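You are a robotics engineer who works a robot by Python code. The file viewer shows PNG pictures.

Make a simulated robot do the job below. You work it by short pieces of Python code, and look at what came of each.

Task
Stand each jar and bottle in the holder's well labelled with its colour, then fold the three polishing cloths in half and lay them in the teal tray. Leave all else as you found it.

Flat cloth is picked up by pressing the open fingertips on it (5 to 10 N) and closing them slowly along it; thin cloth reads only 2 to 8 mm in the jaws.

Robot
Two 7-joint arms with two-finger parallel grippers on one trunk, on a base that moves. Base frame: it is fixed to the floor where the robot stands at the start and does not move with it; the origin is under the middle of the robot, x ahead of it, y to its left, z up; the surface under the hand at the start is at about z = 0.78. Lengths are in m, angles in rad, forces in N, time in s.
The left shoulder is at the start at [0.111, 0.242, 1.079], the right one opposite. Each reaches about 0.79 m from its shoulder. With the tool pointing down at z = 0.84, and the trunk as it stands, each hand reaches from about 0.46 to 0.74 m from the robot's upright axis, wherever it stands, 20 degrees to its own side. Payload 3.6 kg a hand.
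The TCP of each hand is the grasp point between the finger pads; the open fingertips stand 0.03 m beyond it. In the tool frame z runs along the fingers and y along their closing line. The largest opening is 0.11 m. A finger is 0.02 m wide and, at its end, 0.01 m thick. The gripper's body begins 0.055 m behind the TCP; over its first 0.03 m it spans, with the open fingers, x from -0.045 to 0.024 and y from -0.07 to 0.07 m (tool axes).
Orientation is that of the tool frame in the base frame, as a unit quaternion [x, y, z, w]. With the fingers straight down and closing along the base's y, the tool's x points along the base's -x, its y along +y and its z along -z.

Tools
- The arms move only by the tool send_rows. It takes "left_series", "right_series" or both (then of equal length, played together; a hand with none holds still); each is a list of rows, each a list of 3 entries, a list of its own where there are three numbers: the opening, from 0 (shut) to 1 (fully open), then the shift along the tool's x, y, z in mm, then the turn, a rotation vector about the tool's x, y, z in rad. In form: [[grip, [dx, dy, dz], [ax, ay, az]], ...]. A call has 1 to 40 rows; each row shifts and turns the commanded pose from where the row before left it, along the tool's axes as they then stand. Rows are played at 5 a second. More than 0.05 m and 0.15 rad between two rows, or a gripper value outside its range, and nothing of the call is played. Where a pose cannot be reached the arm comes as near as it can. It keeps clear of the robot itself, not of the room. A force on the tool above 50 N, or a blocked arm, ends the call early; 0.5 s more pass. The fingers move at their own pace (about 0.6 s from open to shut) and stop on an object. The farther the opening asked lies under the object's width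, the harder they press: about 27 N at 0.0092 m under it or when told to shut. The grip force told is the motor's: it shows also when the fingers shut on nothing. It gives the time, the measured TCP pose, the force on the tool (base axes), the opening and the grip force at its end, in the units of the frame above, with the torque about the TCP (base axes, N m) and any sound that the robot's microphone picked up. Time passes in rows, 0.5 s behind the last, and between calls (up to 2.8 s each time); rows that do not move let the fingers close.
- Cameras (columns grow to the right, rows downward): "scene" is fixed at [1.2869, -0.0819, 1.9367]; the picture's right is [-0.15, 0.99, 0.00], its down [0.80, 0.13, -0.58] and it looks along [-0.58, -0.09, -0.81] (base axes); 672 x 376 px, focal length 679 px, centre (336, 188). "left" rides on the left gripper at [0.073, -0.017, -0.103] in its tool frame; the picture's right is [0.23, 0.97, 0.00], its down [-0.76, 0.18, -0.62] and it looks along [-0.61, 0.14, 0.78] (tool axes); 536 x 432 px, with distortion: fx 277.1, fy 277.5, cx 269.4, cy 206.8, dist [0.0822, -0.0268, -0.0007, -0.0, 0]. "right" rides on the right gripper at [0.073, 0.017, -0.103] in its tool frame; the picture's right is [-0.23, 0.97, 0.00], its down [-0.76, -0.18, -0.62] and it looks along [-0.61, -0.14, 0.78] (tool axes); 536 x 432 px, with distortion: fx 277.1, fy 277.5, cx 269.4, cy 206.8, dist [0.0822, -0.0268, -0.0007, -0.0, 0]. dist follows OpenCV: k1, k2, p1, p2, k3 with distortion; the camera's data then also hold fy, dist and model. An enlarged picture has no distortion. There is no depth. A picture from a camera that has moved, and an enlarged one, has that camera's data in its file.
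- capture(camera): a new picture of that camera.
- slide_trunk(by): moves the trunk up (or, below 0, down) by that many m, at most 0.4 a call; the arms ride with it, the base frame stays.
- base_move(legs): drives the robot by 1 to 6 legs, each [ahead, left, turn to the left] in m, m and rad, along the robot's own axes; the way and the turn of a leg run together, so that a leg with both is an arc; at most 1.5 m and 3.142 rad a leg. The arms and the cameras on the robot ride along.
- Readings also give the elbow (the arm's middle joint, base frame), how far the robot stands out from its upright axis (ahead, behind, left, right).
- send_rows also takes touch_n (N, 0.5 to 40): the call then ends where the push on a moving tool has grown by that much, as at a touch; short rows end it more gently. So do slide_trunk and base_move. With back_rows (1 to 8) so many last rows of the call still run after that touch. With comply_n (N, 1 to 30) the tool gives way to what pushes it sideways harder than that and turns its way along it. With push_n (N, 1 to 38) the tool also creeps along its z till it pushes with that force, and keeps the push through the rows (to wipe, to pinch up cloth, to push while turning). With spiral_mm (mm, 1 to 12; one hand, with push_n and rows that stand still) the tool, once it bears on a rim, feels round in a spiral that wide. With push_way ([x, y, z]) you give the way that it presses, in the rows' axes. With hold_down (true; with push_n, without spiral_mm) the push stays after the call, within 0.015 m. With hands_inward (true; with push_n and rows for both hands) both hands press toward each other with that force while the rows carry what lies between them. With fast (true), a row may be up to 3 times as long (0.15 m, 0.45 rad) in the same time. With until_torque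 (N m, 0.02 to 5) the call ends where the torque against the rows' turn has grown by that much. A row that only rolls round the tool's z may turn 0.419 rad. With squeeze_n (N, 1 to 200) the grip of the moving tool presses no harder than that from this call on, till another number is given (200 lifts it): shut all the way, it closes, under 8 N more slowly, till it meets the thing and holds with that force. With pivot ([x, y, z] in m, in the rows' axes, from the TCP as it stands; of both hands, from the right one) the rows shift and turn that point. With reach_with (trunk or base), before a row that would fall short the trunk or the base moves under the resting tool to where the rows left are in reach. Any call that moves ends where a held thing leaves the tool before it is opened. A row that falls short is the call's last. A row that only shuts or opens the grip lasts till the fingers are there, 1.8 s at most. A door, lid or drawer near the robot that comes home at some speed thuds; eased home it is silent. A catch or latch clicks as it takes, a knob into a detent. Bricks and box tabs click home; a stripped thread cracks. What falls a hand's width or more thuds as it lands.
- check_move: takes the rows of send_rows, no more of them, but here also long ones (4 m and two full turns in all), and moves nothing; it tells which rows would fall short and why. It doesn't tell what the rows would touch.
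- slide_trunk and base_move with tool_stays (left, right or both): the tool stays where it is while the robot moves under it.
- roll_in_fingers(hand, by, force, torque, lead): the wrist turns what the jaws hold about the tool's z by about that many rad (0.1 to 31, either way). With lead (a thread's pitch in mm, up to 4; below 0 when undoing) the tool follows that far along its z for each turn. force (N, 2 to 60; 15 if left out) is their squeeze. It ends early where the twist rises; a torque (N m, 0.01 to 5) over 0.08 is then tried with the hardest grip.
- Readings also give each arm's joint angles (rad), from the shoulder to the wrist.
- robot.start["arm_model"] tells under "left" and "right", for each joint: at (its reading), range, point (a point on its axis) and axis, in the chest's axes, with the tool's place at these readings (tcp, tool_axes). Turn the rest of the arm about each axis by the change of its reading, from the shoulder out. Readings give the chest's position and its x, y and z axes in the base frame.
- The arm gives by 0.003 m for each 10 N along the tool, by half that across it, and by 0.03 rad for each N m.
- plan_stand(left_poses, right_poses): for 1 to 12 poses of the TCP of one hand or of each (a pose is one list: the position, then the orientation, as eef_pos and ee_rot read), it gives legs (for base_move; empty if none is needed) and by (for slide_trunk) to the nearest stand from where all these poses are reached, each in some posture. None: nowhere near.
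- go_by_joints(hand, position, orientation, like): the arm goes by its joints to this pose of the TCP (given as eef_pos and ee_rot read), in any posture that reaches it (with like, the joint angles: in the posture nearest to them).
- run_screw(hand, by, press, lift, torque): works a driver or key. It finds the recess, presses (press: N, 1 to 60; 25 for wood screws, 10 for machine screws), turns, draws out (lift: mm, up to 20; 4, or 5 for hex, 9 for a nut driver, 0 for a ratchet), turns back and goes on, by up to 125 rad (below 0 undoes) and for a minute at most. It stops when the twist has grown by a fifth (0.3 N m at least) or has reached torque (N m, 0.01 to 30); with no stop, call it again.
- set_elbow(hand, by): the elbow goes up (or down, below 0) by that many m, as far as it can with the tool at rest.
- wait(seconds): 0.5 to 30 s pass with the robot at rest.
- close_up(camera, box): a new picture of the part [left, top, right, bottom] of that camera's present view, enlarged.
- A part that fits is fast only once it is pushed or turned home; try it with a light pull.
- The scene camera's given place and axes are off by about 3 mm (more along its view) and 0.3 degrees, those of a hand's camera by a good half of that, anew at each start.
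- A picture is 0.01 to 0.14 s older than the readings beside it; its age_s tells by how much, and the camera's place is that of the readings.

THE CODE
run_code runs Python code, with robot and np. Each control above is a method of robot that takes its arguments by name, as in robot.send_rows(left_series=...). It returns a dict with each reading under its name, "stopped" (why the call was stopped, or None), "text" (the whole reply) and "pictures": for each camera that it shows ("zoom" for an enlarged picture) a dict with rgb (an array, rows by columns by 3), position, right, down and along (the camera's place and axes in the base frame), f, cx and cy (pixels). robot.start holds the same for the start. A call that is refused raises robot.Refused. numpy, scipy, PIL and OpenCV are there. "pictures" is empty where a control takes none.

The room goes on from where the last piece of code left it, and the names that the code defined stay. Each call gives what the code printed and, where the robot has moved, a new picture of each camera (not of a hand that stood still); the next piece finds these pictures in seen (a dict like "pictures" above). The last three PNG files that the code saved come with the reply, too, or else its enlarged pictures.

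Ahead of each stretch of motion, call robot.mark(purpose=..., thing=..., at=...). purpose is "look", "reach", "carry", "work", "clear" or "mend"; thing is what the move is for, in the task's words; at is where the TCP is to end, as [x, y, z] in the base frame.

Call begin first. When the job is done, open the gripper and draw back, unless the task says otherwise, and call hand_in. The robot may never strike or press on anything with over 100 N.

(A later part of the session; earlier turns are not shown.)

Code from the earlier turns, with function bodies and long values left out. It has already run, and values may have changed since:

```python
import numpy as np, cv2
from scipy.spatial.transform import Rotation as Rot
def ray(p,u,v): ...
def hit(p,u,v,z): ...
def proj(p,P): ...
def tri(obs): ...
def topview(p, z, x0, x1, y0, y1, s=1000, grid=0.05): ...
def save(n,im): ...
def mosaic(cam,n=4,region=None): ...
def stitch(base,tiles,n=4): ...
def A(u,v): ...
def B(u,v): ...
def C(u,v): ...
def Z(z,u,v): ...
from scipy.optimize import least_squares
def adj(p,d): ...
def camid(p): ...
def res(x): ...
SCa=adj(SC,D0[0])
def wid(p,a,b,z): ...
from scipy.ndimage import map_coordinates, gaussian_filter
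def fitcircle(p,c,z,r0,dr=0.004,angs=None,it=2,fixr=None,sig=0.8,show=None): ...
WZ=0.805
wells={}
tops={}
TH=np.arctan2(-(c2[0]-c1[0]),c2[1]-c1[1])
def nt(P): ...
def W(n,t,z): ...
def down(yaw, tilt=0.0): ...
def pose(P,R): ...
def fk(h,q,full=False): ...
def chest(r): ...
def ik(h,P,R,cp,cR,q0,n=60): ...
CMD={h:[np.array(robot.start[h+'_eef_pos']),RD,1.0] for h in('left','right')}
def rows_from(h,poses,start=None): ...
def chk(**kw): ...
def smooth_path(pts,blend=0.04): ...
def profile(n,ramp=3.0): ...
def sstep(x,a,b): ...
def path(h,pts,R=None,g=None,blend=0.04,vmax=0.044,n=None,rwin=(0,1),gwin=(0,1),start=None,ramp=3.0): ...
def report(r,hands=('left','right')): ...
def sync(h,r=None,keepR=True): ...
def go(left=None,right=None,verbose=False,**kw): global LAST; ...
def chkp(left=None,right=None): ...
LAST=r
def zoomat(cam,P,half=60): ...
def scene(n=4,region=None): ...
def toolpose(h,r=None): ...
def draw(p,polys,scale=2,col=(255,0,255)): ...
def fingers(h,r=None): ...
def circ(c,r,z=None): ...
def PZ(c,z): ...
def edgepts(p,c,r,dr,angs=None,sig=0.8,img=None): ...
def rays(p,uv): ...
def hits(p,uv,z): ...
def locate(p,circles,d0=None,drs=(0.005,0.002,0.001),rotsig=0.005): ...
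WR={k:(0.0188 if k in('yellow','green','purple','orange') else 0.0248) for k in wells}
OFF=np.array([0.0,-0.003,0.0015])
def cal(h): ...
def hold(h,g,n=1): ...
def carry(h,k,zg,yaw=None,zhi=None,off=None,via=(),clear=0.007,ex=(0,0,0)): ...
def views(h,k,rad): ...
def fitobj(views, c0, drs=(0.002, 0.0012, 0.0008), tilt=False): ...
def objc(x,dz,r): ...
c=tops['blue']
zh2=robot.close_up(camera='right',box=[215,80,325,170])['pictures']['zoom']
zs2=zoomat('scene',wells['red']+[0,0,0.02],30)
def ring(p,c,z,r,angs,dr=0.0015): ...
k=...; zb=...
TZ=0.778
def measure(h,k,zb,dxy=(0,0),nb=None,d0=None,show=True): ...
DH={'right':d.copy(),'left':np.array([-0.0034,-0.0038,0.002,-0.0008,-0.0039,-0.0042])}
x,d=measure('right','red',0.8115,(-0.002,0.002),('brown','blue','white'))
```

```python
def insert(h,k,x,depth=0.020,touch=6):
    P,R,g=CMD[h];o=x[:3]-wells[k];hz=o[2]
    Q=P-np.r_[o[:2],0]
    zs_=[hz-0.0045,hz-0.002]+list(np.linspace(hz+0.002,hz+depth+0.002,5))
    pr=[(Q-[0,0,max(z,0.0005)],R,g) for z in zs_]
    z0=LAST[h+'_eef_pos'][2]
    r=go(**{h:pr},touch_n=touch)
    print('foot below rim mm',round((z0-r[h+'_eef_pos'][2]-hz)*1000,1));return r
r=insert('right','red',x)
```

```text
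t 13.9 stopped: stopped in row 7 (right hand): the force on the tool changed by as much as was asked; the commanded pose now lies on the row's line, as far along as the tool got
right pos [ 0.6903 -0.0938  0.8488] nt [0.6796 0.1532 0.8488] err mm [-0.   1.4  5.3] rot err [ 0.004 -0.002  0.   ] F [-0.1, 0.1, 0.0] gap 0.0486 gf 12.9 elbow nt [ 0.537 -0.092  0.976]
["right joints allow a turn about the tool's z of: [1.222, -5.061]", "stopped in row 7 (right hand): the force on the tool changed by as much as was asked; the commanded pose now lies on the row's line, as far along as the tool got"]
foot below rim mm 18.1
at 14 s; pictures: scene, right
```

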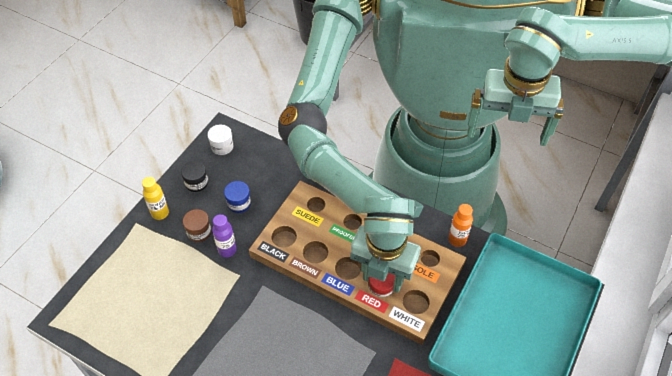

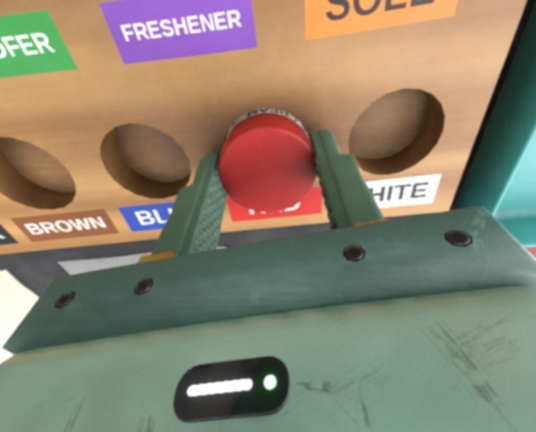

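```python
def release(h,gap):
    robot.mark(purpose='clear',thing=CUR,at=list(CMD[h][0]))
    return go(**{h:hold(h,gap/0.11)})
def nextpath(h,k,zpre,zhi,g,yaw,off,via=(),bl=0.02):
    P=CMD[h][0];T_=PZ(tops[k],zpre)+off
    return path(h,[PZ(P,zhi)]+[PZ(v,zhi) for v in via]+[PZ(T_,zhi),T_],R=down(yaw),g=g,blend=[bl]+[0.06]*len(via)+[0.03],rwin=(0.15,0.9),gwin=(0.2,0.7))
def simelbow(h,pr):
    q=np.array(LAST[h+'_joint angles']);cp,cR=chest(LAST);o=[]
    for P,R,g in pr: q,e,pts=ik(h,P,R,cp,cR,q);o.append(nt(pts[3]))
    return np.array(o)
def recheck(k):
    r0=0.0248 if WR[k]>.02 else .0128
    z=zoomat('scene',tops[k]-[0,0,.02],56);o=fitcircle(z,PZ(tops[k],TZ),TZ,.024 if r0>.02 else .018,0.002,angs=np.arange(-45,90,4),fixr=.024 if r0>.02 else .018)
    print(k,'foot vs known mm',((o[0]-tops[k])[:2]*1000).round(1),'fit',round(o[3],2));return z
CUR='red jar'
release('right',0.060)
pr=nextpath('right','white',0.862,0.895,0.62,TH,OFF);print(len(pr),chkp(right=pr),simelbow('right',pr)[:,2].min())
robot.mark(purpose='reach',thing='white jar',at=list(PZ(tops['white'],0.836)+OFF))
r=go(right=pr)
z=recheck('white');save('a.png',draw(z,fingers('right')+[circ(tops['white'],.0248)],1.5))
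```

```text
t 14.9 stopped: None
right pos [ 0.6905 -0.094   0.8484] nt [0.6798 0.1531 0.8484] err mm [ 0.2 -0.2 -0.4] rot err [ 0.004 -0.001  0.   ] F [0.1, 0.1, 0.2] gap 0.0597 gf 0.0 elbow nt [ 0.537 -0.092  0.976]
["right joints allow a turn about the tool's z of: [1.222, -5.061]"]
16 every row is in reach 0.9810291447464567
t 18.4 stopped: None
right pos [ 0.3912 -0.4801  0.8609] nt [ 0.5343 -0.3132  0.8609] err mm [-0.4 -1.3 -2.6] rot err [ 0.006 -0.001  0.007] F [0.1, 0.0, 0.4] gap 0.0667 gf 0.1 elbow nt [ 0.296 -0.446  1.152]
["right joints allow a turn about the tool's z of: [2.967, -4.189]"]
white foot vs known mm [-0.4 -0.4] fit 1.0
at 18 s; pictures: scene, right, a.png
```

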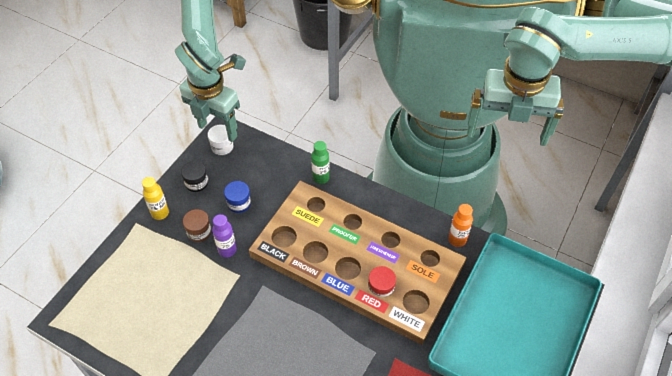

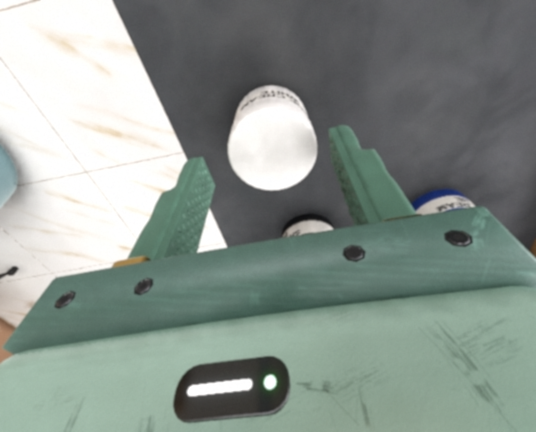

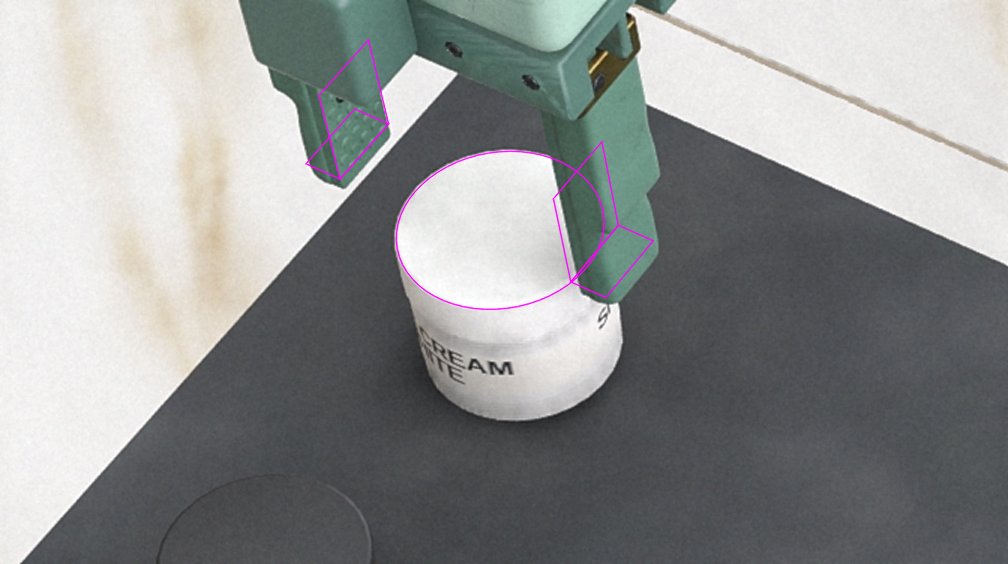

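```python
CMD['right'][1]=Rot.from_rotvec([0.0045,-0.002,0.004])*CMD['right'][1];sync('right')
CUR='white jar'
def grasp(h,k,zg,off,yaw,sq=15,n=4):
    G=PZ(tops[k],zg)+off
    pr=path(h,[G+[0,0,0.012],G],R=down(yaw),n=n,ramp=2,blend=0.01);pr+=[(G,pr[-1][1],0.0)]
    robot.mark(purpose='reach',thing=CUR,at=list(G))
    return go(**{h:pr},squeeze_n=sq)
r=grasp('right','white',0.836,np.array([0,-0.0018,0.002]),TH)
assert 0.045<r['right_finger_gap']<0.052 and not r['stopped']
OFFW=np.array([0.0012,-0.004,0.0015])
pr=carry('right','white',0.838,off=OFFW,zhi=0.91,via=[W(0.61,-0.05,0)]);print(len(pr),chkp(right=pr),simelbow('right',pr)[-1])
robot.mark(purpose='carry',thing=CUR,at=list(PZ(wells['white'],0.845)+OFFW))
r=go(right=pr)
```

```text
t 20.7 stopped: None
right pos [ 0.3918 -0.4774  0.8391] nt [ 0.5339 -0.3105  0.8391] err mm [0.2 0.2 1.1] rot err [-0.006  0.001 -0.003] F [-1.1, 0.1, 1.6] gap 0.0486 gf 13.9 elbow nt [ 0.306 -0.445  1.145]
["right joints allow a turn about the tool's z of: [2.967, -4.014]"]
18 every row is in reach [ 0.5101 -0.0008  0.9941]
t 24.8 stopped: None
right pos [ 0.7162 -0.0272  0.8708] nt [0.6806 0.2247 0.8708] err mm [ 1.2  0.1 -0.7] rot err [-0.004 -0.001  0.002] F [0.0, -0.4, -1.0] gap 0.0486 gf 13.4 elbow nt [ 0.524 -0.014  1.014]
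["right joints allow a turn about the tool's z of: [1.222, -4.712]"]
at 25 s; pictures: scene, right
```

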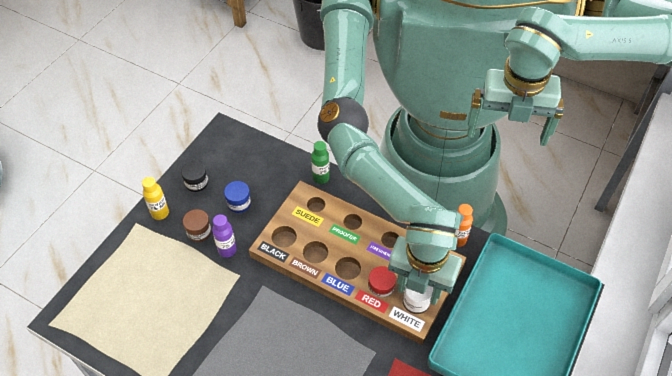

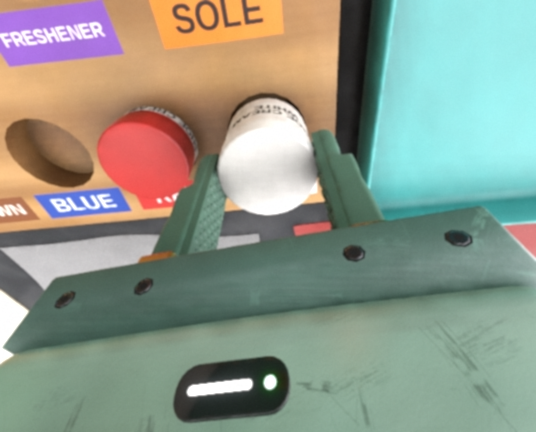

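```python
quads=[[(238,175),(346,226),(325,256),(217,205)],[(384,245),(495,296),(475,329),(363,275)],[(535,317),(650,371),(633,404),(516,349)],[(692,390),(811,447),(794,482),(674,423)],[(101,313),(210,368),(187,401),(78,346)],[(225,376),(338,432),(317,466),(204,409)],[(354,440),(471,498),(451,534),(332,474)],[(488,507),(608,567),(589,604),(467,541)],[(625,576),(750,637),(733,677),(604,611)]]
def segpts(p,a,b,dr,img,n=8):
    t=(b-a)/np.linalg.norm(b-a);nn=np.array([-t[1],t[0],0]);rs=np.arange(-dr,dr,0.0001);out=[]
    for s in np.linspace(.12,.88,n):
        P=a+(b-a)*s+rs[:,None]*nn;uv=proj(p,P)
        if uv.min()<1 or uv[:,0].max()>img.shape[1]-2 or uv[:,1].max()>img.shape[0]-2: continue
        if p.get('dist') is not None and uv[:,1].max()>205: continue
        v=np.stack([map_coordinates(img[...,j],[uv[:,1],uv[:,0]],order=1) for j in range(3)],-1)
        g=np.linalg.norm(np.gradient(gaussian_filter(v,(2,0)),axis=0),axis=1);i=np.argmax(g)
        if 0<i<len(rs)-1 and g[i]>0.6: out.append(uv[i])
    return np.array(out).reshape(-1,2),nn
img=gaussian_filter(SCa['rgb'].astype(float),(.7,.7,0));SEG=[]
for qd in quads:
    Q=[hit(SCa,*B(*c)[1:],WZ) for c in qd]
    for i in range(4):
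        a,b=Q[i],Q[(i+1)%4];uv,nn=segpts(SCa,a,b,0.0012,img,12)
        if len(uv)<8: continue
        H=hits(SCa,uv,WZ);L=np.linalg.norm(b-a);s=(H-a)@(b-a)/L**2;e=(H-a)@nn;c=np.polyfit(s,e,1)
        if np.std(e-np.polyval(c,s))<0.00015: SEG.append((a+nn*c[1],b+nn*c.sum()))
print(len(SEG))
def locate(p,circles,d0=None,drs=(0.003,0.0015,0.0009),rotsig=0.005):
    d=np.zeros(6) if d0 is None else np.array(d0,float);img=gaussian_filter(p['rgb'].astype(float),(.7,.7,0));dp=d.copy()
    for dr in drs:
        q=adj(p,d);E=[(edgepts(q,c,r,dr,img=img),c,r) for c,r in circles];E=[e for e in E if len(e[0])>5]
        F=[(*segpts(q,a,b,dr,img,10 if np.linalg.norm(a-b)>.04 else 6),a) for a,b in SEG];F=[e for e in F if len(e[0])>2]
        def f(x):
            q=adj(p,x);return np.concatenate([(np.linalg.norm(hits(q,uv,c[2])[:,:2]-c[:2],axis=1)-r)/0.0003 for uv,c,r in E]+[(hits(q,uv,WZ)-a)@nn/0.0003 for uv,nn,a in F]+[(x[3:]-dp[3:])/rotsig,(x[:3]-dp[:3])/0.01])
        s=least_squares(f,d,loss='cauchy',x_scale=0.001);d=s.x
    e=f(d)[:-6];return d,len(e),np.mean(abs(e)<1)
x,d=measure('right','white',0.810,(0.001,0.0),('blue',))
```

```text
36
cam [-0.0023  0.0072 -0.0018 -0.0045  0.0028  0.0104] 146 0.79
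tilt [-0.  0.] [(33, -0.01, 1.0), (33, -0.1, 0.67), (25, -0.01, 1.0), (25, -0.21, 0.56), (26, -0.09, 0.96)] offset mm [-0.3   0.8   5.42]
tilt [-0.007   0.0329] [(33, 0.03, 1.0), (33, -0.05, 0.85), (25, 0.02, 1.0), (25, -0.2, 0.48), (26, -0.02, 1.0)] offset mm [-0.22  0.43  5.47]
scene only [-0.49  0.72  5.  ]
at 25 s; pictures: m.png
```

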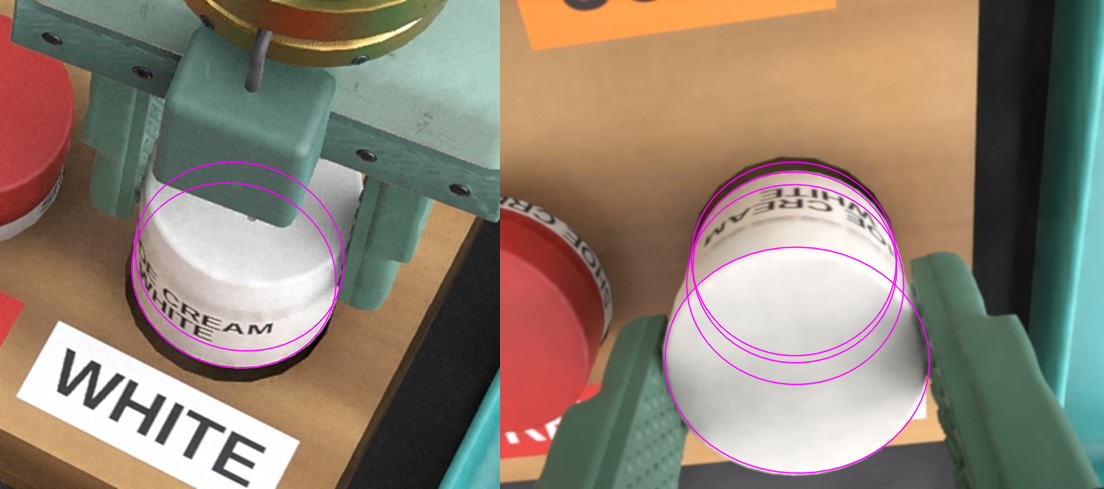

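```python
def holdercheck(ks):
    for k in ks:
        z=zoomat('scene',wells[k],56);o=fitcircle(z,wells[k],WZ,WR[k],0.002);print(k,((o[0]-wells[k])*1000).round(2),round(o[3],2))
holdercheck(('black','blue','yellow'))
ph=robot.capture(camera='right')['pictures']['right']
for d0 in (DH['right'],d,[0,0.005,-0.001,0,0,0]):
    dd,n_,q_=locate(ph,[(wells['blue'],.0248)],d0,drs=(0.004,0.003,0.0015,0.0009),rotsig=0.01);print(dd,n_,q_)
zh=robot.close_up(camera='right',box=[0,0,400,260])['pictures']['zoom']
save('a.png',draw(adj(zh,dd),[circ(wells[k],WR[k]) for k in('blue','white')]+[np.array(s) for s in SEG]))
```

```text
black [0.08 0.12 0.  ] 1.0
blue [0.11 0.14 0.  ] 1.0
yellow [0.08 0.1  0.  ] 1.0
[-0.0021  0.0067 -0.0009 -0.0005  0.0035  0.0094] 142 0.8450704225352113
[-0.0019  0.0068 -0.001  -0.0011  0.0046  0.0096] 142 0.8450704225352113
[-0.002   0.0068 -0.0009 -0.0008  0.0037  0.0095] 142 0.8450704225352113
at 25 s; pictures: a.png
```

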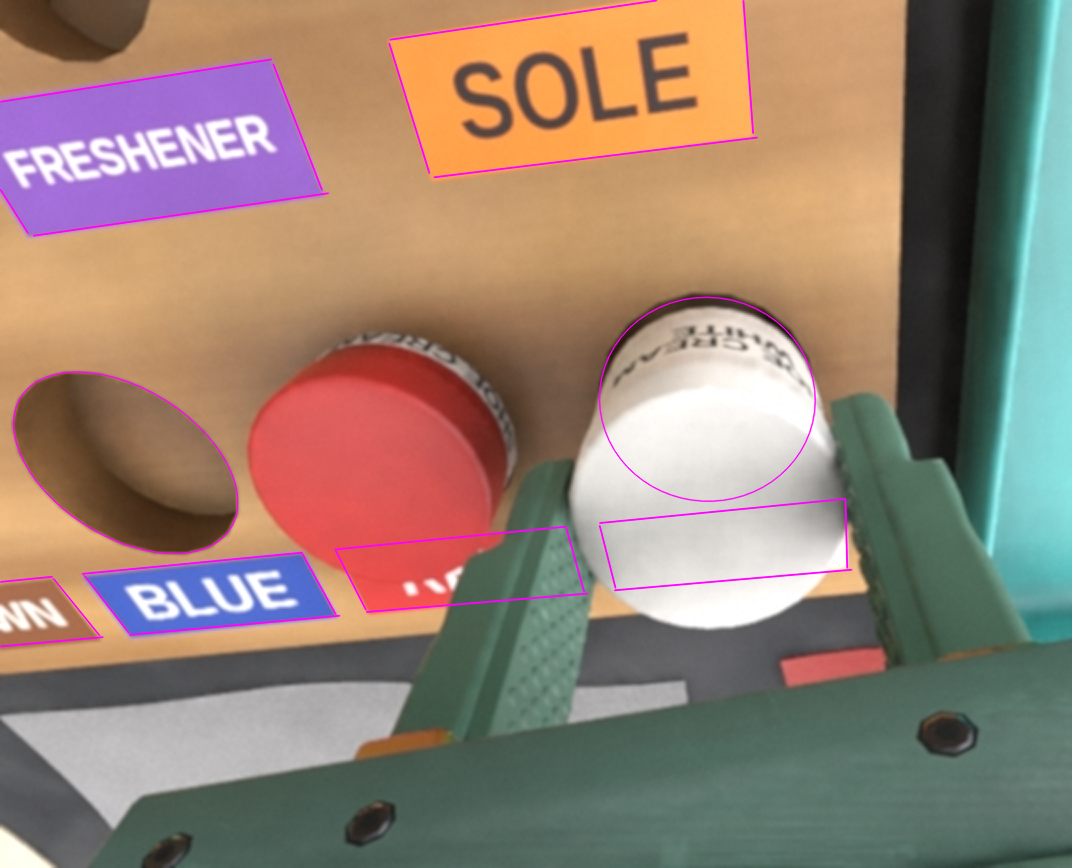

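```python
for i,(a,b) in enumerate(SEG):
    # labels lie about 0.6 mm above the wood
    O=SCa['position'];SEG[i]=tuple(p+(O-p)*0.0006/(O[2]-p[2]) for p in(a,b))
def locate(p,circles,d0=None,drs=(0.004,0.002,0.001),rotsig=0.005):
    d=np.zeros(6) if d0 is None else np.array(d0,float);img=gaussian_filter(p['rgb'].astype(float),(.7,.7,0));dp=d.copy()
    for dr in drs:
        q=adj(p,d);E=[(edgepts(q,c,r,dr,img=img),c,r) for c,r in circles];E=[e for e in E if len(e[0])>5]
        F=[(*segpts(q,a,b,dr,img,10 if np.linalg.norm(a-b)>.04 else 6),a) for a,b in SEG];F=[e for e in F if len(e[0])>2]
        def f(x):
            q=adj(p,x);return np.concatenate([(np.linalg.norm(hits(q,uv,c[2])[:,:2]-c[:2],axis=1)-r)/0.0003 for uv,c,r in E]+[(hits(q,uv,a[2])-a)@nn/0.0003 for uv,nn,a in F]+[(x[3:]-dp[3:])/rotsig,(x[:3]-dp[:3])/0.01])
        s=least_squares(f,d,loss='cauchy',x_scale=0.001);d=s.x
    e=f(d)[:-6];return d,len(e),np.mean(abs(e)<1)
x,d=measure('right','white',0.810,(0.001,0.0),('blue',),show=False)
x[0]=wells['white'][0]+0.5*(x[0]-wells['white'][0]);x[1]=wells['white'][1]+0.0006
r=insert('right','white',x)
```

```text
cam [-0.0023  0.0064 -0.0008  0.0005  0.0007  0.009 ] 143 0.84
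tilt [-0.  0.] [(33, 0.01, 1.0), (33, -0.18, 0.73), (25, 0.01, 1.0), (25, -0.1, 0.68), (26, -0.03, 1.0)] offset mm [0.08 0.74 6.31]
tilt [-0.0193  0.0553] [(33, 0.02, 1.0), (33, -0.01, 0.82), (25, -0.0, 1.0), (25, -0.36, 0.48), (26, -0.06, 1.0)] offset mm [0.27 0.13 6.09]
scene only [-0.49  0.72  5.  ]
t 27.1 stopped: stopped in row 7 (right hand): the force on the tool changed by as much as was asked; the commanded pose now lies on the row's line, as far along as the tool got
right pos [ 0.7168 -0.0278  0.8458] nt [0.6814 0.2243 0.8458] err mm [1.9 0.1 2.4] rot err [-0.002 -0.002  0.002] F [-0.4, -0.7, 2.2] gap 0.0486 gf 13.6 elbow nt [ 0.521 -0.014  1.002]
["right joints allow a turn about the tool's z of: [1.222, -4.712]", "stopped in row 7 (right hand): the force on the tool changed by as much as was asked; the commanded pose now lies on the row's line, as far along as the tool got"]
foot below rim mm 18.9
at 27 s; pictures: scene, right, 214_zoom.png, 216_zoom.png
```

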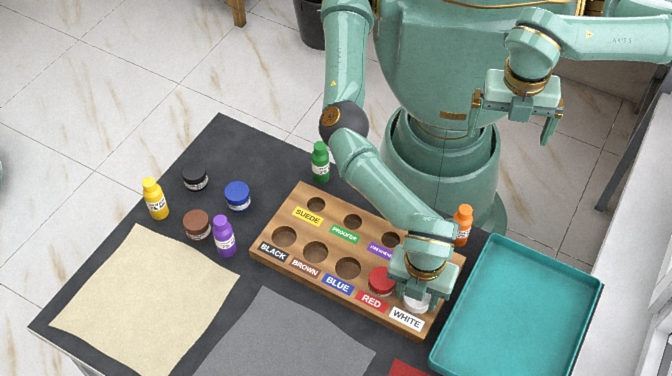

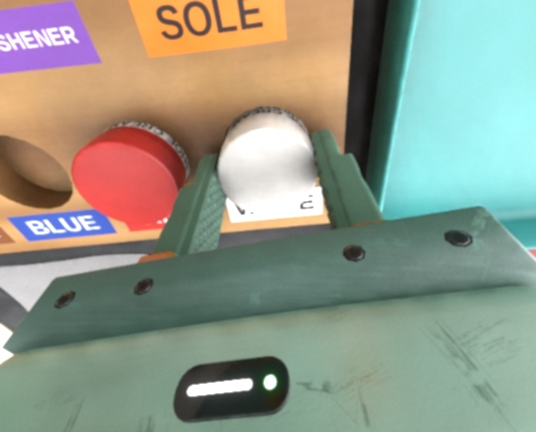

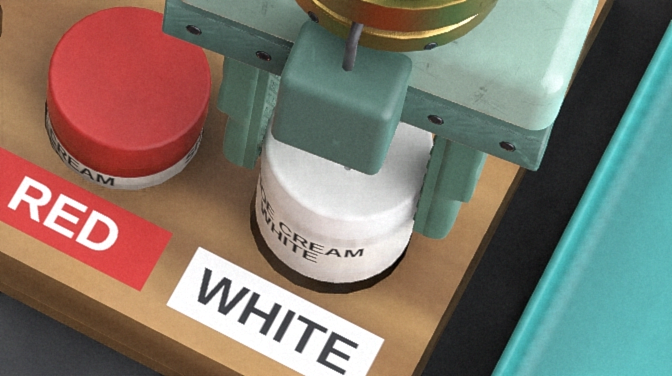

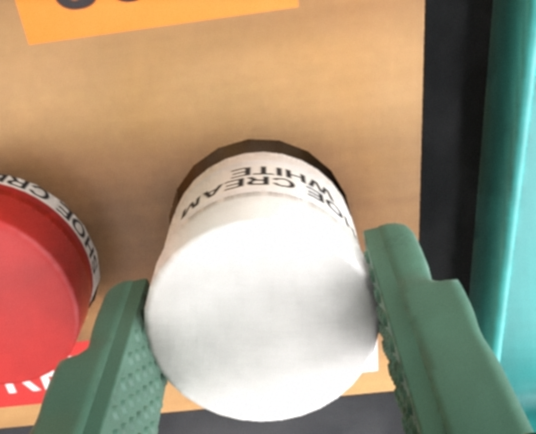

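```python
release('right',0.058)
CUR='blue jar';OFF=np.array([0,-0.0025,0.002])
pr=nextpath('right','blue',0.862,0.897,0.62,TH,OFF,via=[W(0.63,-0.06,0)]);print(len(pr),chkp(right=pr),simelbow('right',pr)[:,2].min())
robot.mark(purpose='reach',thing=CUR,at=list(PZ(tops['blue'],0.836)+OFF))
r=go(right=pr)
def pregrasp(h,k):
    z=recheck(k);zh=robot.close_up(camera=h,box=[180,30,360,220])['pictures']['zoom']
    rr=0.0248 if WR[k]>.02 else .0128
    # item as the hand camera sees it, in tool axes
    c=tops[k]-DH[h][:3];yaw=np.degrees(np.arctan2(*(-CMD[h][1].apply([1,0,0]))[1::-1]))
    o=fitcircle(zh,c,c[2],rr,0.005,it=3,angs=yaw+np.arange(-80,81,4),fixr=rr)
    P,R=toolpose(h);print('item in tool mm',(R.inv().apply(o[0]-P)*1000).round(1),round(o[3],2))
    a=draw(z,fingers(h)+[circ(tops[k],rr)],1.3)[:,200:700];b=draw(zh,[circ(o[0],rr)],a.shape[0]/zh['rgb'].shape[0]);n=min(len(a),len(b));save('m.png',np.hstack([a[:n],b[:n]]))
    return R.inv().apply(o[0]-P)
e=pregrasp('right','blue')
```

```text
t 27.4 stopped: None
right pos [ 0.7165 -0.0282  0.8447] nt [0.6812 0.2239 0.8447] err mm [-0.3 -0.4 -1.1] rot err [-0.002  0.     0.002] F [-0.1, -0.1, 0.0] gap 0.0585 gf 0.1 elbow nt [ 0.521 -0.015  1.001]
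["right joints allow a turn about the tool's z of: [1.222, -4.712]"]
15 every row is in reach 1.0007052563170655
t 30.9 stopped: None
right pos [ 0.5317 -0.4063  0.865 ] nt [ 0.6401 -0.195   0.865 ] err mm [-1.7 -0.6  1. ] rot err [-0.003 -0.004 -0.001] F [-0.1, -0.4, 0.0] gap 0.0686 gf 0.1 elbow nt [ 0.429 -0.393  1.023]
["right joints allow a turn about the tool's z of: [1.396, -4.887]"]
blue foot vs known mm [-0.  -0.3] fit 1.0
item in tool mm [-3.7 -0.8 42.7] 1.0
at 31 s; pictures: scene, right, m.png
```

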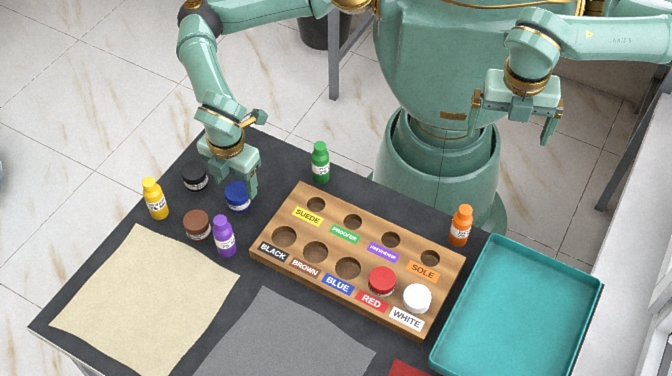

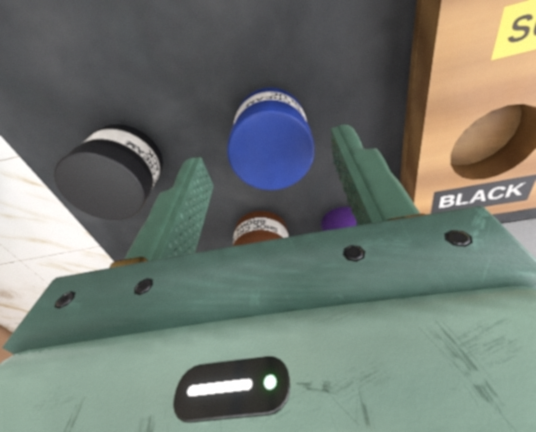

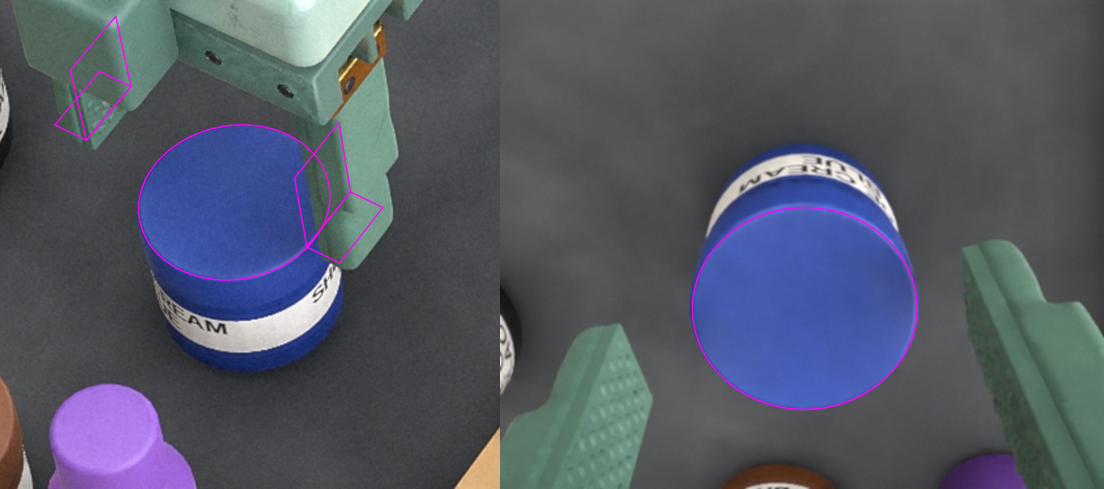

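```python
def regrasp(h,k,e,zg,yaw,bias=(-0.002,-0.0013),n=4):
    P,R=toolpose(h);sync(h)
    G=P+R.apply([e[0]-bias[0],e[1]-bias[1],0]);off=G-PZ(tops[k],G[2]);off[2]=0.001
    print('grasp offset mm',(off*1000).round(1));return grasp(h,k,zg,off,yaw,n=n)
CMD['right'][1]=Rot.from_rotvec([-0.002,-0.002,0.0])*CMD['right'][1]
r=regrasp('right','blue',e,0.836,TH)
assert 0.045<r['right_finger_gap']<0.052 and not r['stopped']
zg=r['right_eef_pos'][2]
OFFW=np.array([0.001,-0.0037,0.0])
pr=carry('right','blue',zg+0.001,off=OFFW,zhi=0.905);print(len(pr),chkp(right=pr),simelbow('right',pr)[-1])
robot.mark(purpose='carry',thing=CUR,at=list(PZ(wells['blue'],0.845)+OFFW))
r=go(right=pr)
x,d=measure('right','blue',0.811,(0.0,0.0),('black','brown'))
```

```text
grasp offset mm [ 0.1 -3.2  1. ]
t 33.3 stopped: None
right pos [ 0.5334 -0.4062  0.8365] nt [ 0.6417 -0.1943  0.8365] err mm [-0.1  0.2 -0.5] rot err [-0.002 -0.002 -0.001] F [0.0, -0.2, 0.0] gap 0.0488 gf 13.3 elbow nt [ 0.429 -0.391  1.014]
["right joints allow a turn about the tool's z of: [1.396, -4.887]"]
12 every row is in reach [ 0.5436 -0.1617  0.9811]
t 36.2 stopped: None
right pos [ 0.6662 -0.1605  0.8689] nt [0.6803 0.0823 0.8689] err mm [ 1.3  0.1 -0.6] rot err [ 0.001  0.004 -0.002] F [0.1, -0.2, -0.6] gap 0.0488 gf 13.6 elbow nt [ 0.544 -0.161  0.983]
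["right joints allow a turn about the tool's z of: [1.222, -5.236]"]
cam [-0.0006  0.0046  0.0003  0.0075  0.0066  0.007 ] 239 0.85
tilt [0. 0.] [(33, 0.0, 1.0), (33, -0.0, 1.0), (25, 0.09, 1.0), (25, -0.08, 1.0), (26, 0.0, 1.0)] offset mm [1.06 0.33 7.46]
tilt [-0.004 -0.   ] [(33, -0.02, 1.0), (33, -0.03, 1.0), (25, 0.02, 1.0), (25, -0.09, 1.0), (26, -0.01, 1.0)] offset mm [1.07 0.29 7.33]
scene only [0.31 0.17 6.  ]
at 36 s; pictures: scene, right, m.png
```

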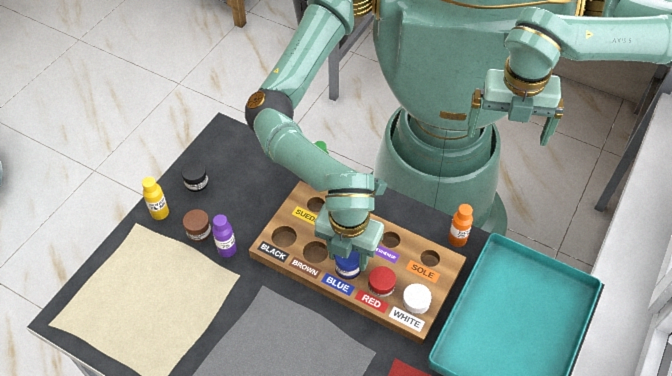

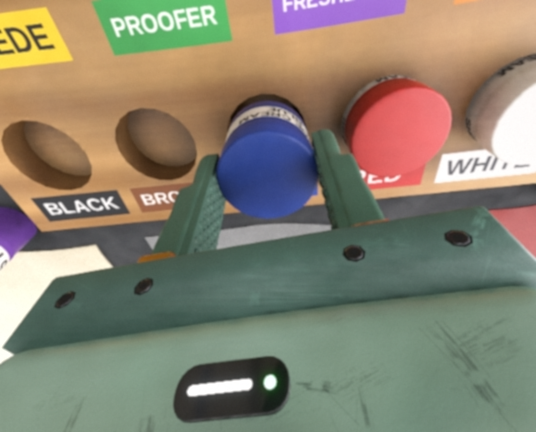

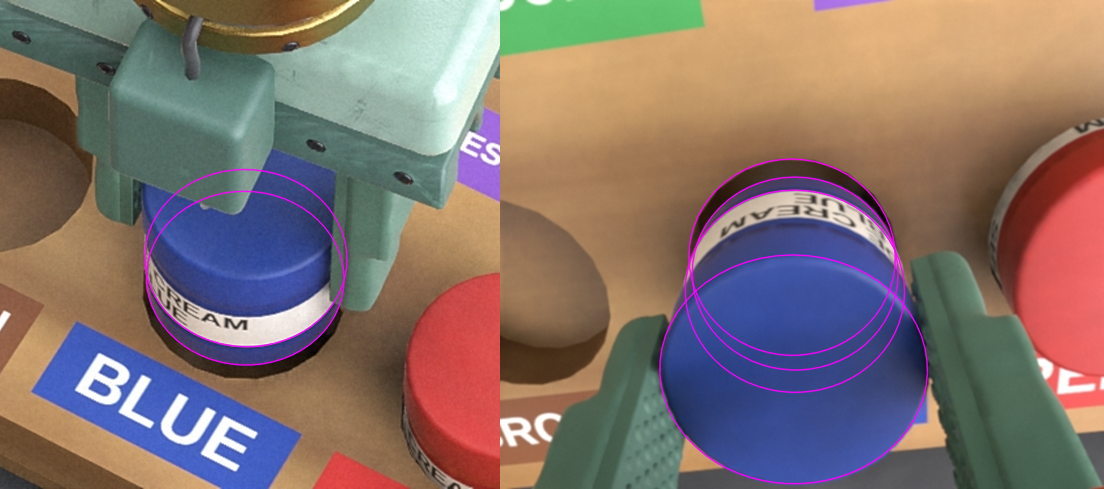

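```python
r=insert('right','blue',x)
```

```text
t 38.4 stopped: stopped in row 7 (right hand): the force on the tool changed by as much as was asked; the commanded pose now lies on the row's line, as far along as the tool got
right pos [ 0.6645 -0.1608  0.8433] nt [0.6788 0.0814 0.8433] err mm [0.7 0.1 3.1] rot err [-0.001  0.004 -0.002] F [-0.2, -0.6, 0.2] gap 0.0488 gf 13.0 elbow nt [ 0.538 -0.162  0.966]
["right joints allow a turn about the tool's z of: [1.222, -5.061]", "stopped in row 7 (right hand): the force on the tool changed by as much as was asked; the commanded pose now lies on the row's line, as far along as the tool got"]
foot below rim mm 18.3
at 38 s; pictures: scene, right
```

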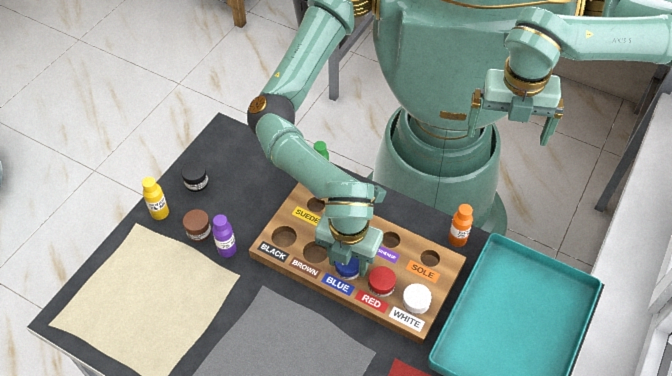

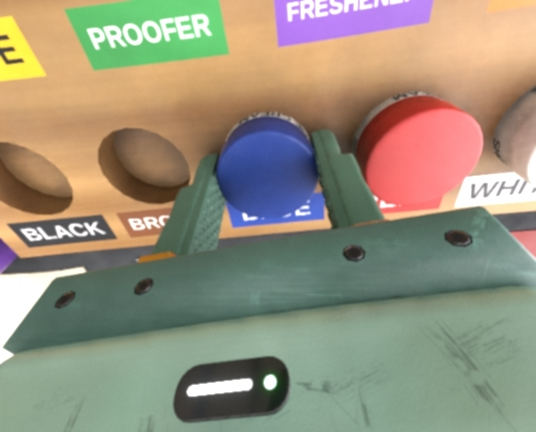

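```python
release('right',0.058)
CUR='purple bottle';OFF=np.array([0.001,-0.003,0.001])
pr=nextpath('right','purple',0.915,0.945,0.53,TH,OFF,bl=0.045);print(len(pr),chkp(right=pr),simelbow('right',pr)[-1]);print(np.array([nt(p[0]) for p in pr]).round(3))
robot.mark(purpose='reach',thing=CUR,at=list(PZ(tops['purple'],0.858)+OFF))
r=go(right=pr)
e=pregrasp('right','purple')
```

```text
t 39.1 stopped: None
right pos [ 0.6647 -0.161   0.8429] nt [0.6791 0.0813 0.8429] err mm [ 0.2 -0.2 -0.4] rot err [ 0.002 -0.    -0.002] F [-0.1, -0.2, 0.0] gap 0.058 gf 0.1 elbow nt [ 0.538 -0.162  0.966]
["right joints allow a turn about the tool's z of: [1.222, -5.061]"]
11 every row is in reach [ 0.5126 -0.2956  1.0127]
[[ 0.679  0.081  0.851]
 [ 0.679  0.081  0.872]
 [ 0.679  0.081  0.908]
 [ 0.685  0.059  0.942]
 [ 0.697  0.017  0.945]
 [ 0.709 -0.024  0.945]
 [ 0.721 -0.066  0.945]
 [ 0.733 -0.107  0.945]
 [ 0.743 -0.141  0.941]
 [ 0.746 -0.152  0.923]
 [ 0.746 -0.152  0.916]]
t 41.8 stopped: None
right pos [ 0.6461 -0.4031  0.916 ] nt [ 0.7462 -0.152   0.916 ] err mm [ 0.2 -0.1  0. ] rot err [ 0.002 -0.002 -0.001] F [0.1, -0.2, -0.1] gap 0.058 gf 0.1 elbow nt [ 0.511 -0.301  1.023]
["right joints allow a turn about the tool's z of: [1.571, -4.887]"]
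purple foot vs known mm [-0.1 -0.2] fit 0.95
item in tool mm [ 0.6 -2.8 31.7] 1.0
at 42 s; pictures: scene, right, m.png
```

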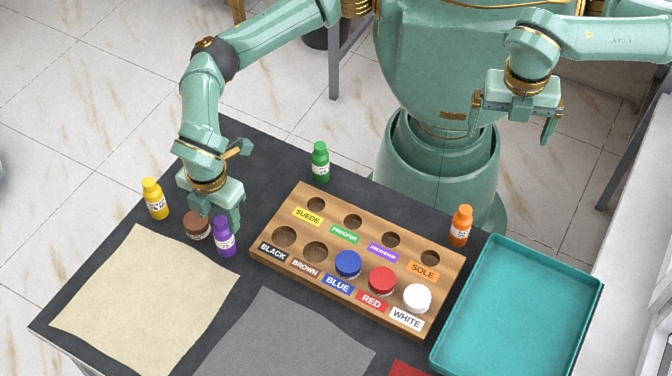

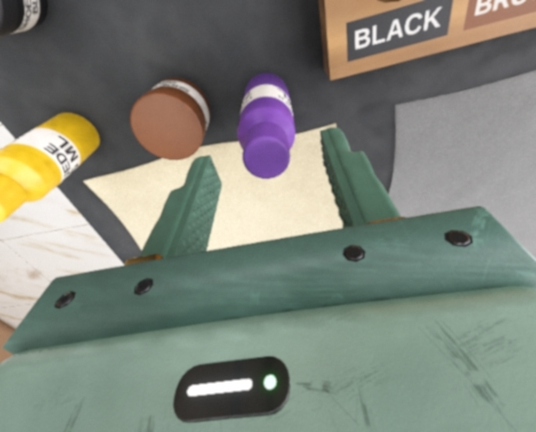

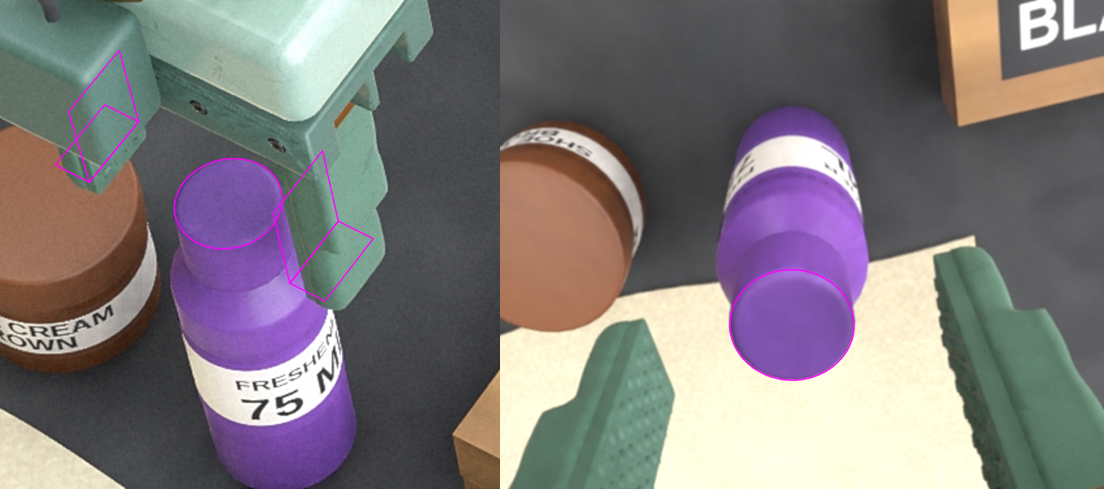

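```python
r=regrasp('right','purple',e,0.858,TH,n=5)
assert 0.032<r['right_finger_gap']<0.039 and not r['stopped']
zg=r['right_eef_pos'][2]
OFFW=np.array([0.0,-0.004,0.0])
pr=carry('right','purple',zg+0.001,off=OFFW,zhi=0.927);t=chkp(right=pr);print(len(pr),t,simelbow('right',pr)[-1]);assert t.startswith('every')
robot.mark(purpose='carry',thing=CUR,at=list(PZ(wells['purple'],0.865)+OFFW))
r=go(right=pr)
x,d=measure('right','purple',0.812,(0.0,0.0),('green','orange','yellow'))
```

```text
grasp offset mm [-1.8 -3.6  1. ]
t 44.5 stopped: None
right pos [ 0.6429 -0.403   0.8588] nt [ 0.7432 -0.153   0.8588] err mm [-0.2  0.6 -0.2] rot err [ 0.003  0.004 -0.001] F [-0.8, 0.5, 2.0] gap 0.0346 gf 13.3 elbow nt [ 0.502 -0.304  0.994]
["right joints allow a turn about the tool's z of: [1.571, -4.712]"]
13 every row is in reach [ 0.5523 -0.1565  1.0144]
t 47.6 stopped: None
right pos [ 0.5885 -0.0869  0.8915] nt [0.5818 0.1241 0.8915] err mm [ 0.1  0.7 -0.3] rot err [-0.002 -0.004 -0.002] F [0.0, 0.0, -1.0] gap 0.0346 gf 12.8 elbow nt [ 0.553 -0.157  1.017]
["right joints allow a turn about the tool's z of: [1.571, -5.585]"]
cam [-0.0027  0.0044 -0.0001  0.0042  0.0011  0.0065] 279 0.83
tilt [-0.  0.] [(33, -0.0, 1.0), (33, -0.01, 1.0), (25, -0.17, 1.0), (25, 0.03, 1.0), (25, 0.22, 1.0)] offset mm [-0.57 -1.01  6.86]
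tilt [-0.0039  0.0067] [(33, -0.04, 1.0), (33, 0.0, 1.0), (25, -0.02, 1.0), (25, -0.0, 1.0), (25, 0.07, 1.0)] offset mm [-0.45 -1.22  6.91]
scene only [-0.49 -1.08  7.  ]
at 48 s; pictures: scene, right, m.png
```

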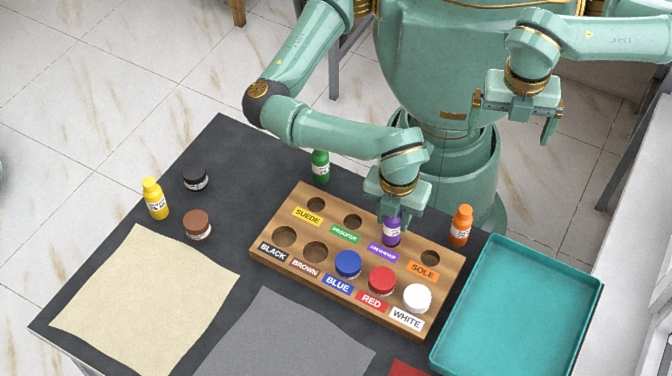

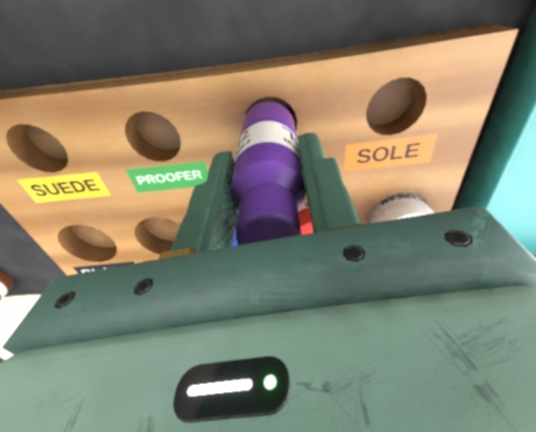

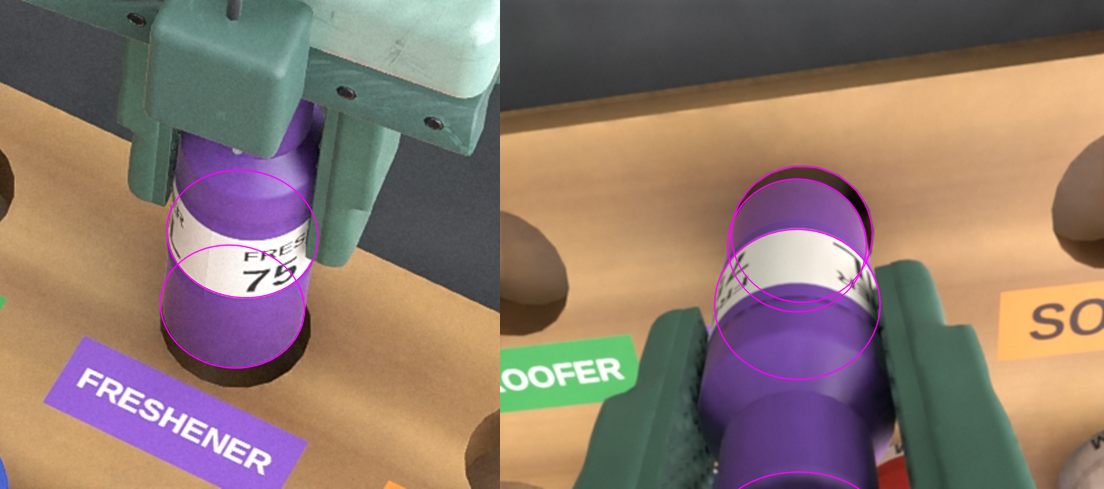

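```python
r=insert('right','purple',x)
```

```text
t 49.7 stopped: stopped in row 7 (right hand): the force on the tool changed by as much as was asked; the commanded pose now lies on the row's line, as far along as the tool got
right pos [ 0.5885 -0.0861  0.8664] nt [0.5815 0.1249 0.8664] err mm [-0.4  0.3  3.5] rot err [-0.002 -0.004 -0.002] F [-0.1, -0.2, -1.1] gap 0.0346 gf 12.5 elbow nt [ 0.548 -0.156  0.996]
["right joints allow a turn about the tool's z of: [1.571, -5.585]", "stopped in row 7 (right hand): the force on the tool changed by as much as was asked; the commanded pose now lies on the row's line, as far along as the tool got"]
foot below rim mm 18.2
at 50 s; pictures: scene, right
```

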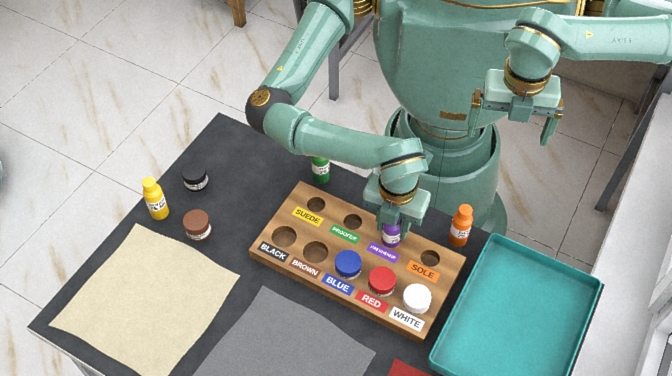

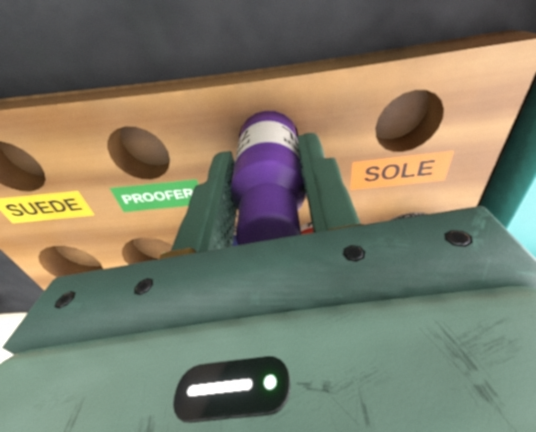

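```python
release('right',0.050)
CUR='brown jar';OFF=np.array([-0.001,-0.003,0.001])
pr=nextpath('right','brown',0.862,0.952,0.60,TH,OFF,bl=0.016);print(len(pr),chkp(right=pr),simelbow('right',pr)[-1])
robot.mark(purpose='reach',thing=CUR,at=list(PZ(tops['brown'],0.837)+OFF))
r=go(right=pr)
e=pregrasp('right','brown')
```

```text
t 50.3 stopped: None
right pos [ 0.5887 -0.0862  0.8663] nt [0.5817 0.1249 0.8663] err mm [ 0.2 -0.1 -0.1] rot err [-0.002 -0.004 -0.002] F [0.0, -0.1, -0.1] gap 0.0505 gf 0.0 elbow nt [ 0.548 -0.156  0.996]
["right joints allow a turn about the tool's z of: [1.571, -5.585]"]
16 every row is in reach [ 0.4775 -0.3407  1.0002]
t 53.7 stopped: None
right pos [ 0.6119 -0.4691  0.8633] nt [ 0.7372 -0.2258  0.8633] err mm [-0.6 -0.1  0.3] rot err [-0.001 -0.004 -0.001] F [-0.1, 0.0, 0.0] gap 0.0644 gf 0.2 elbow nt [ 0.477 -0.343  1.002]
["right joints allow a turn about the tool's z of: [1.745, -4.538]"]
brown foot vs known mm [ 0.1 -0.2] fit 1.0
item in tool mm [-2.4 -1.6 41. ] 0.93
at 54 s; pictures: scene, right, m.png
```

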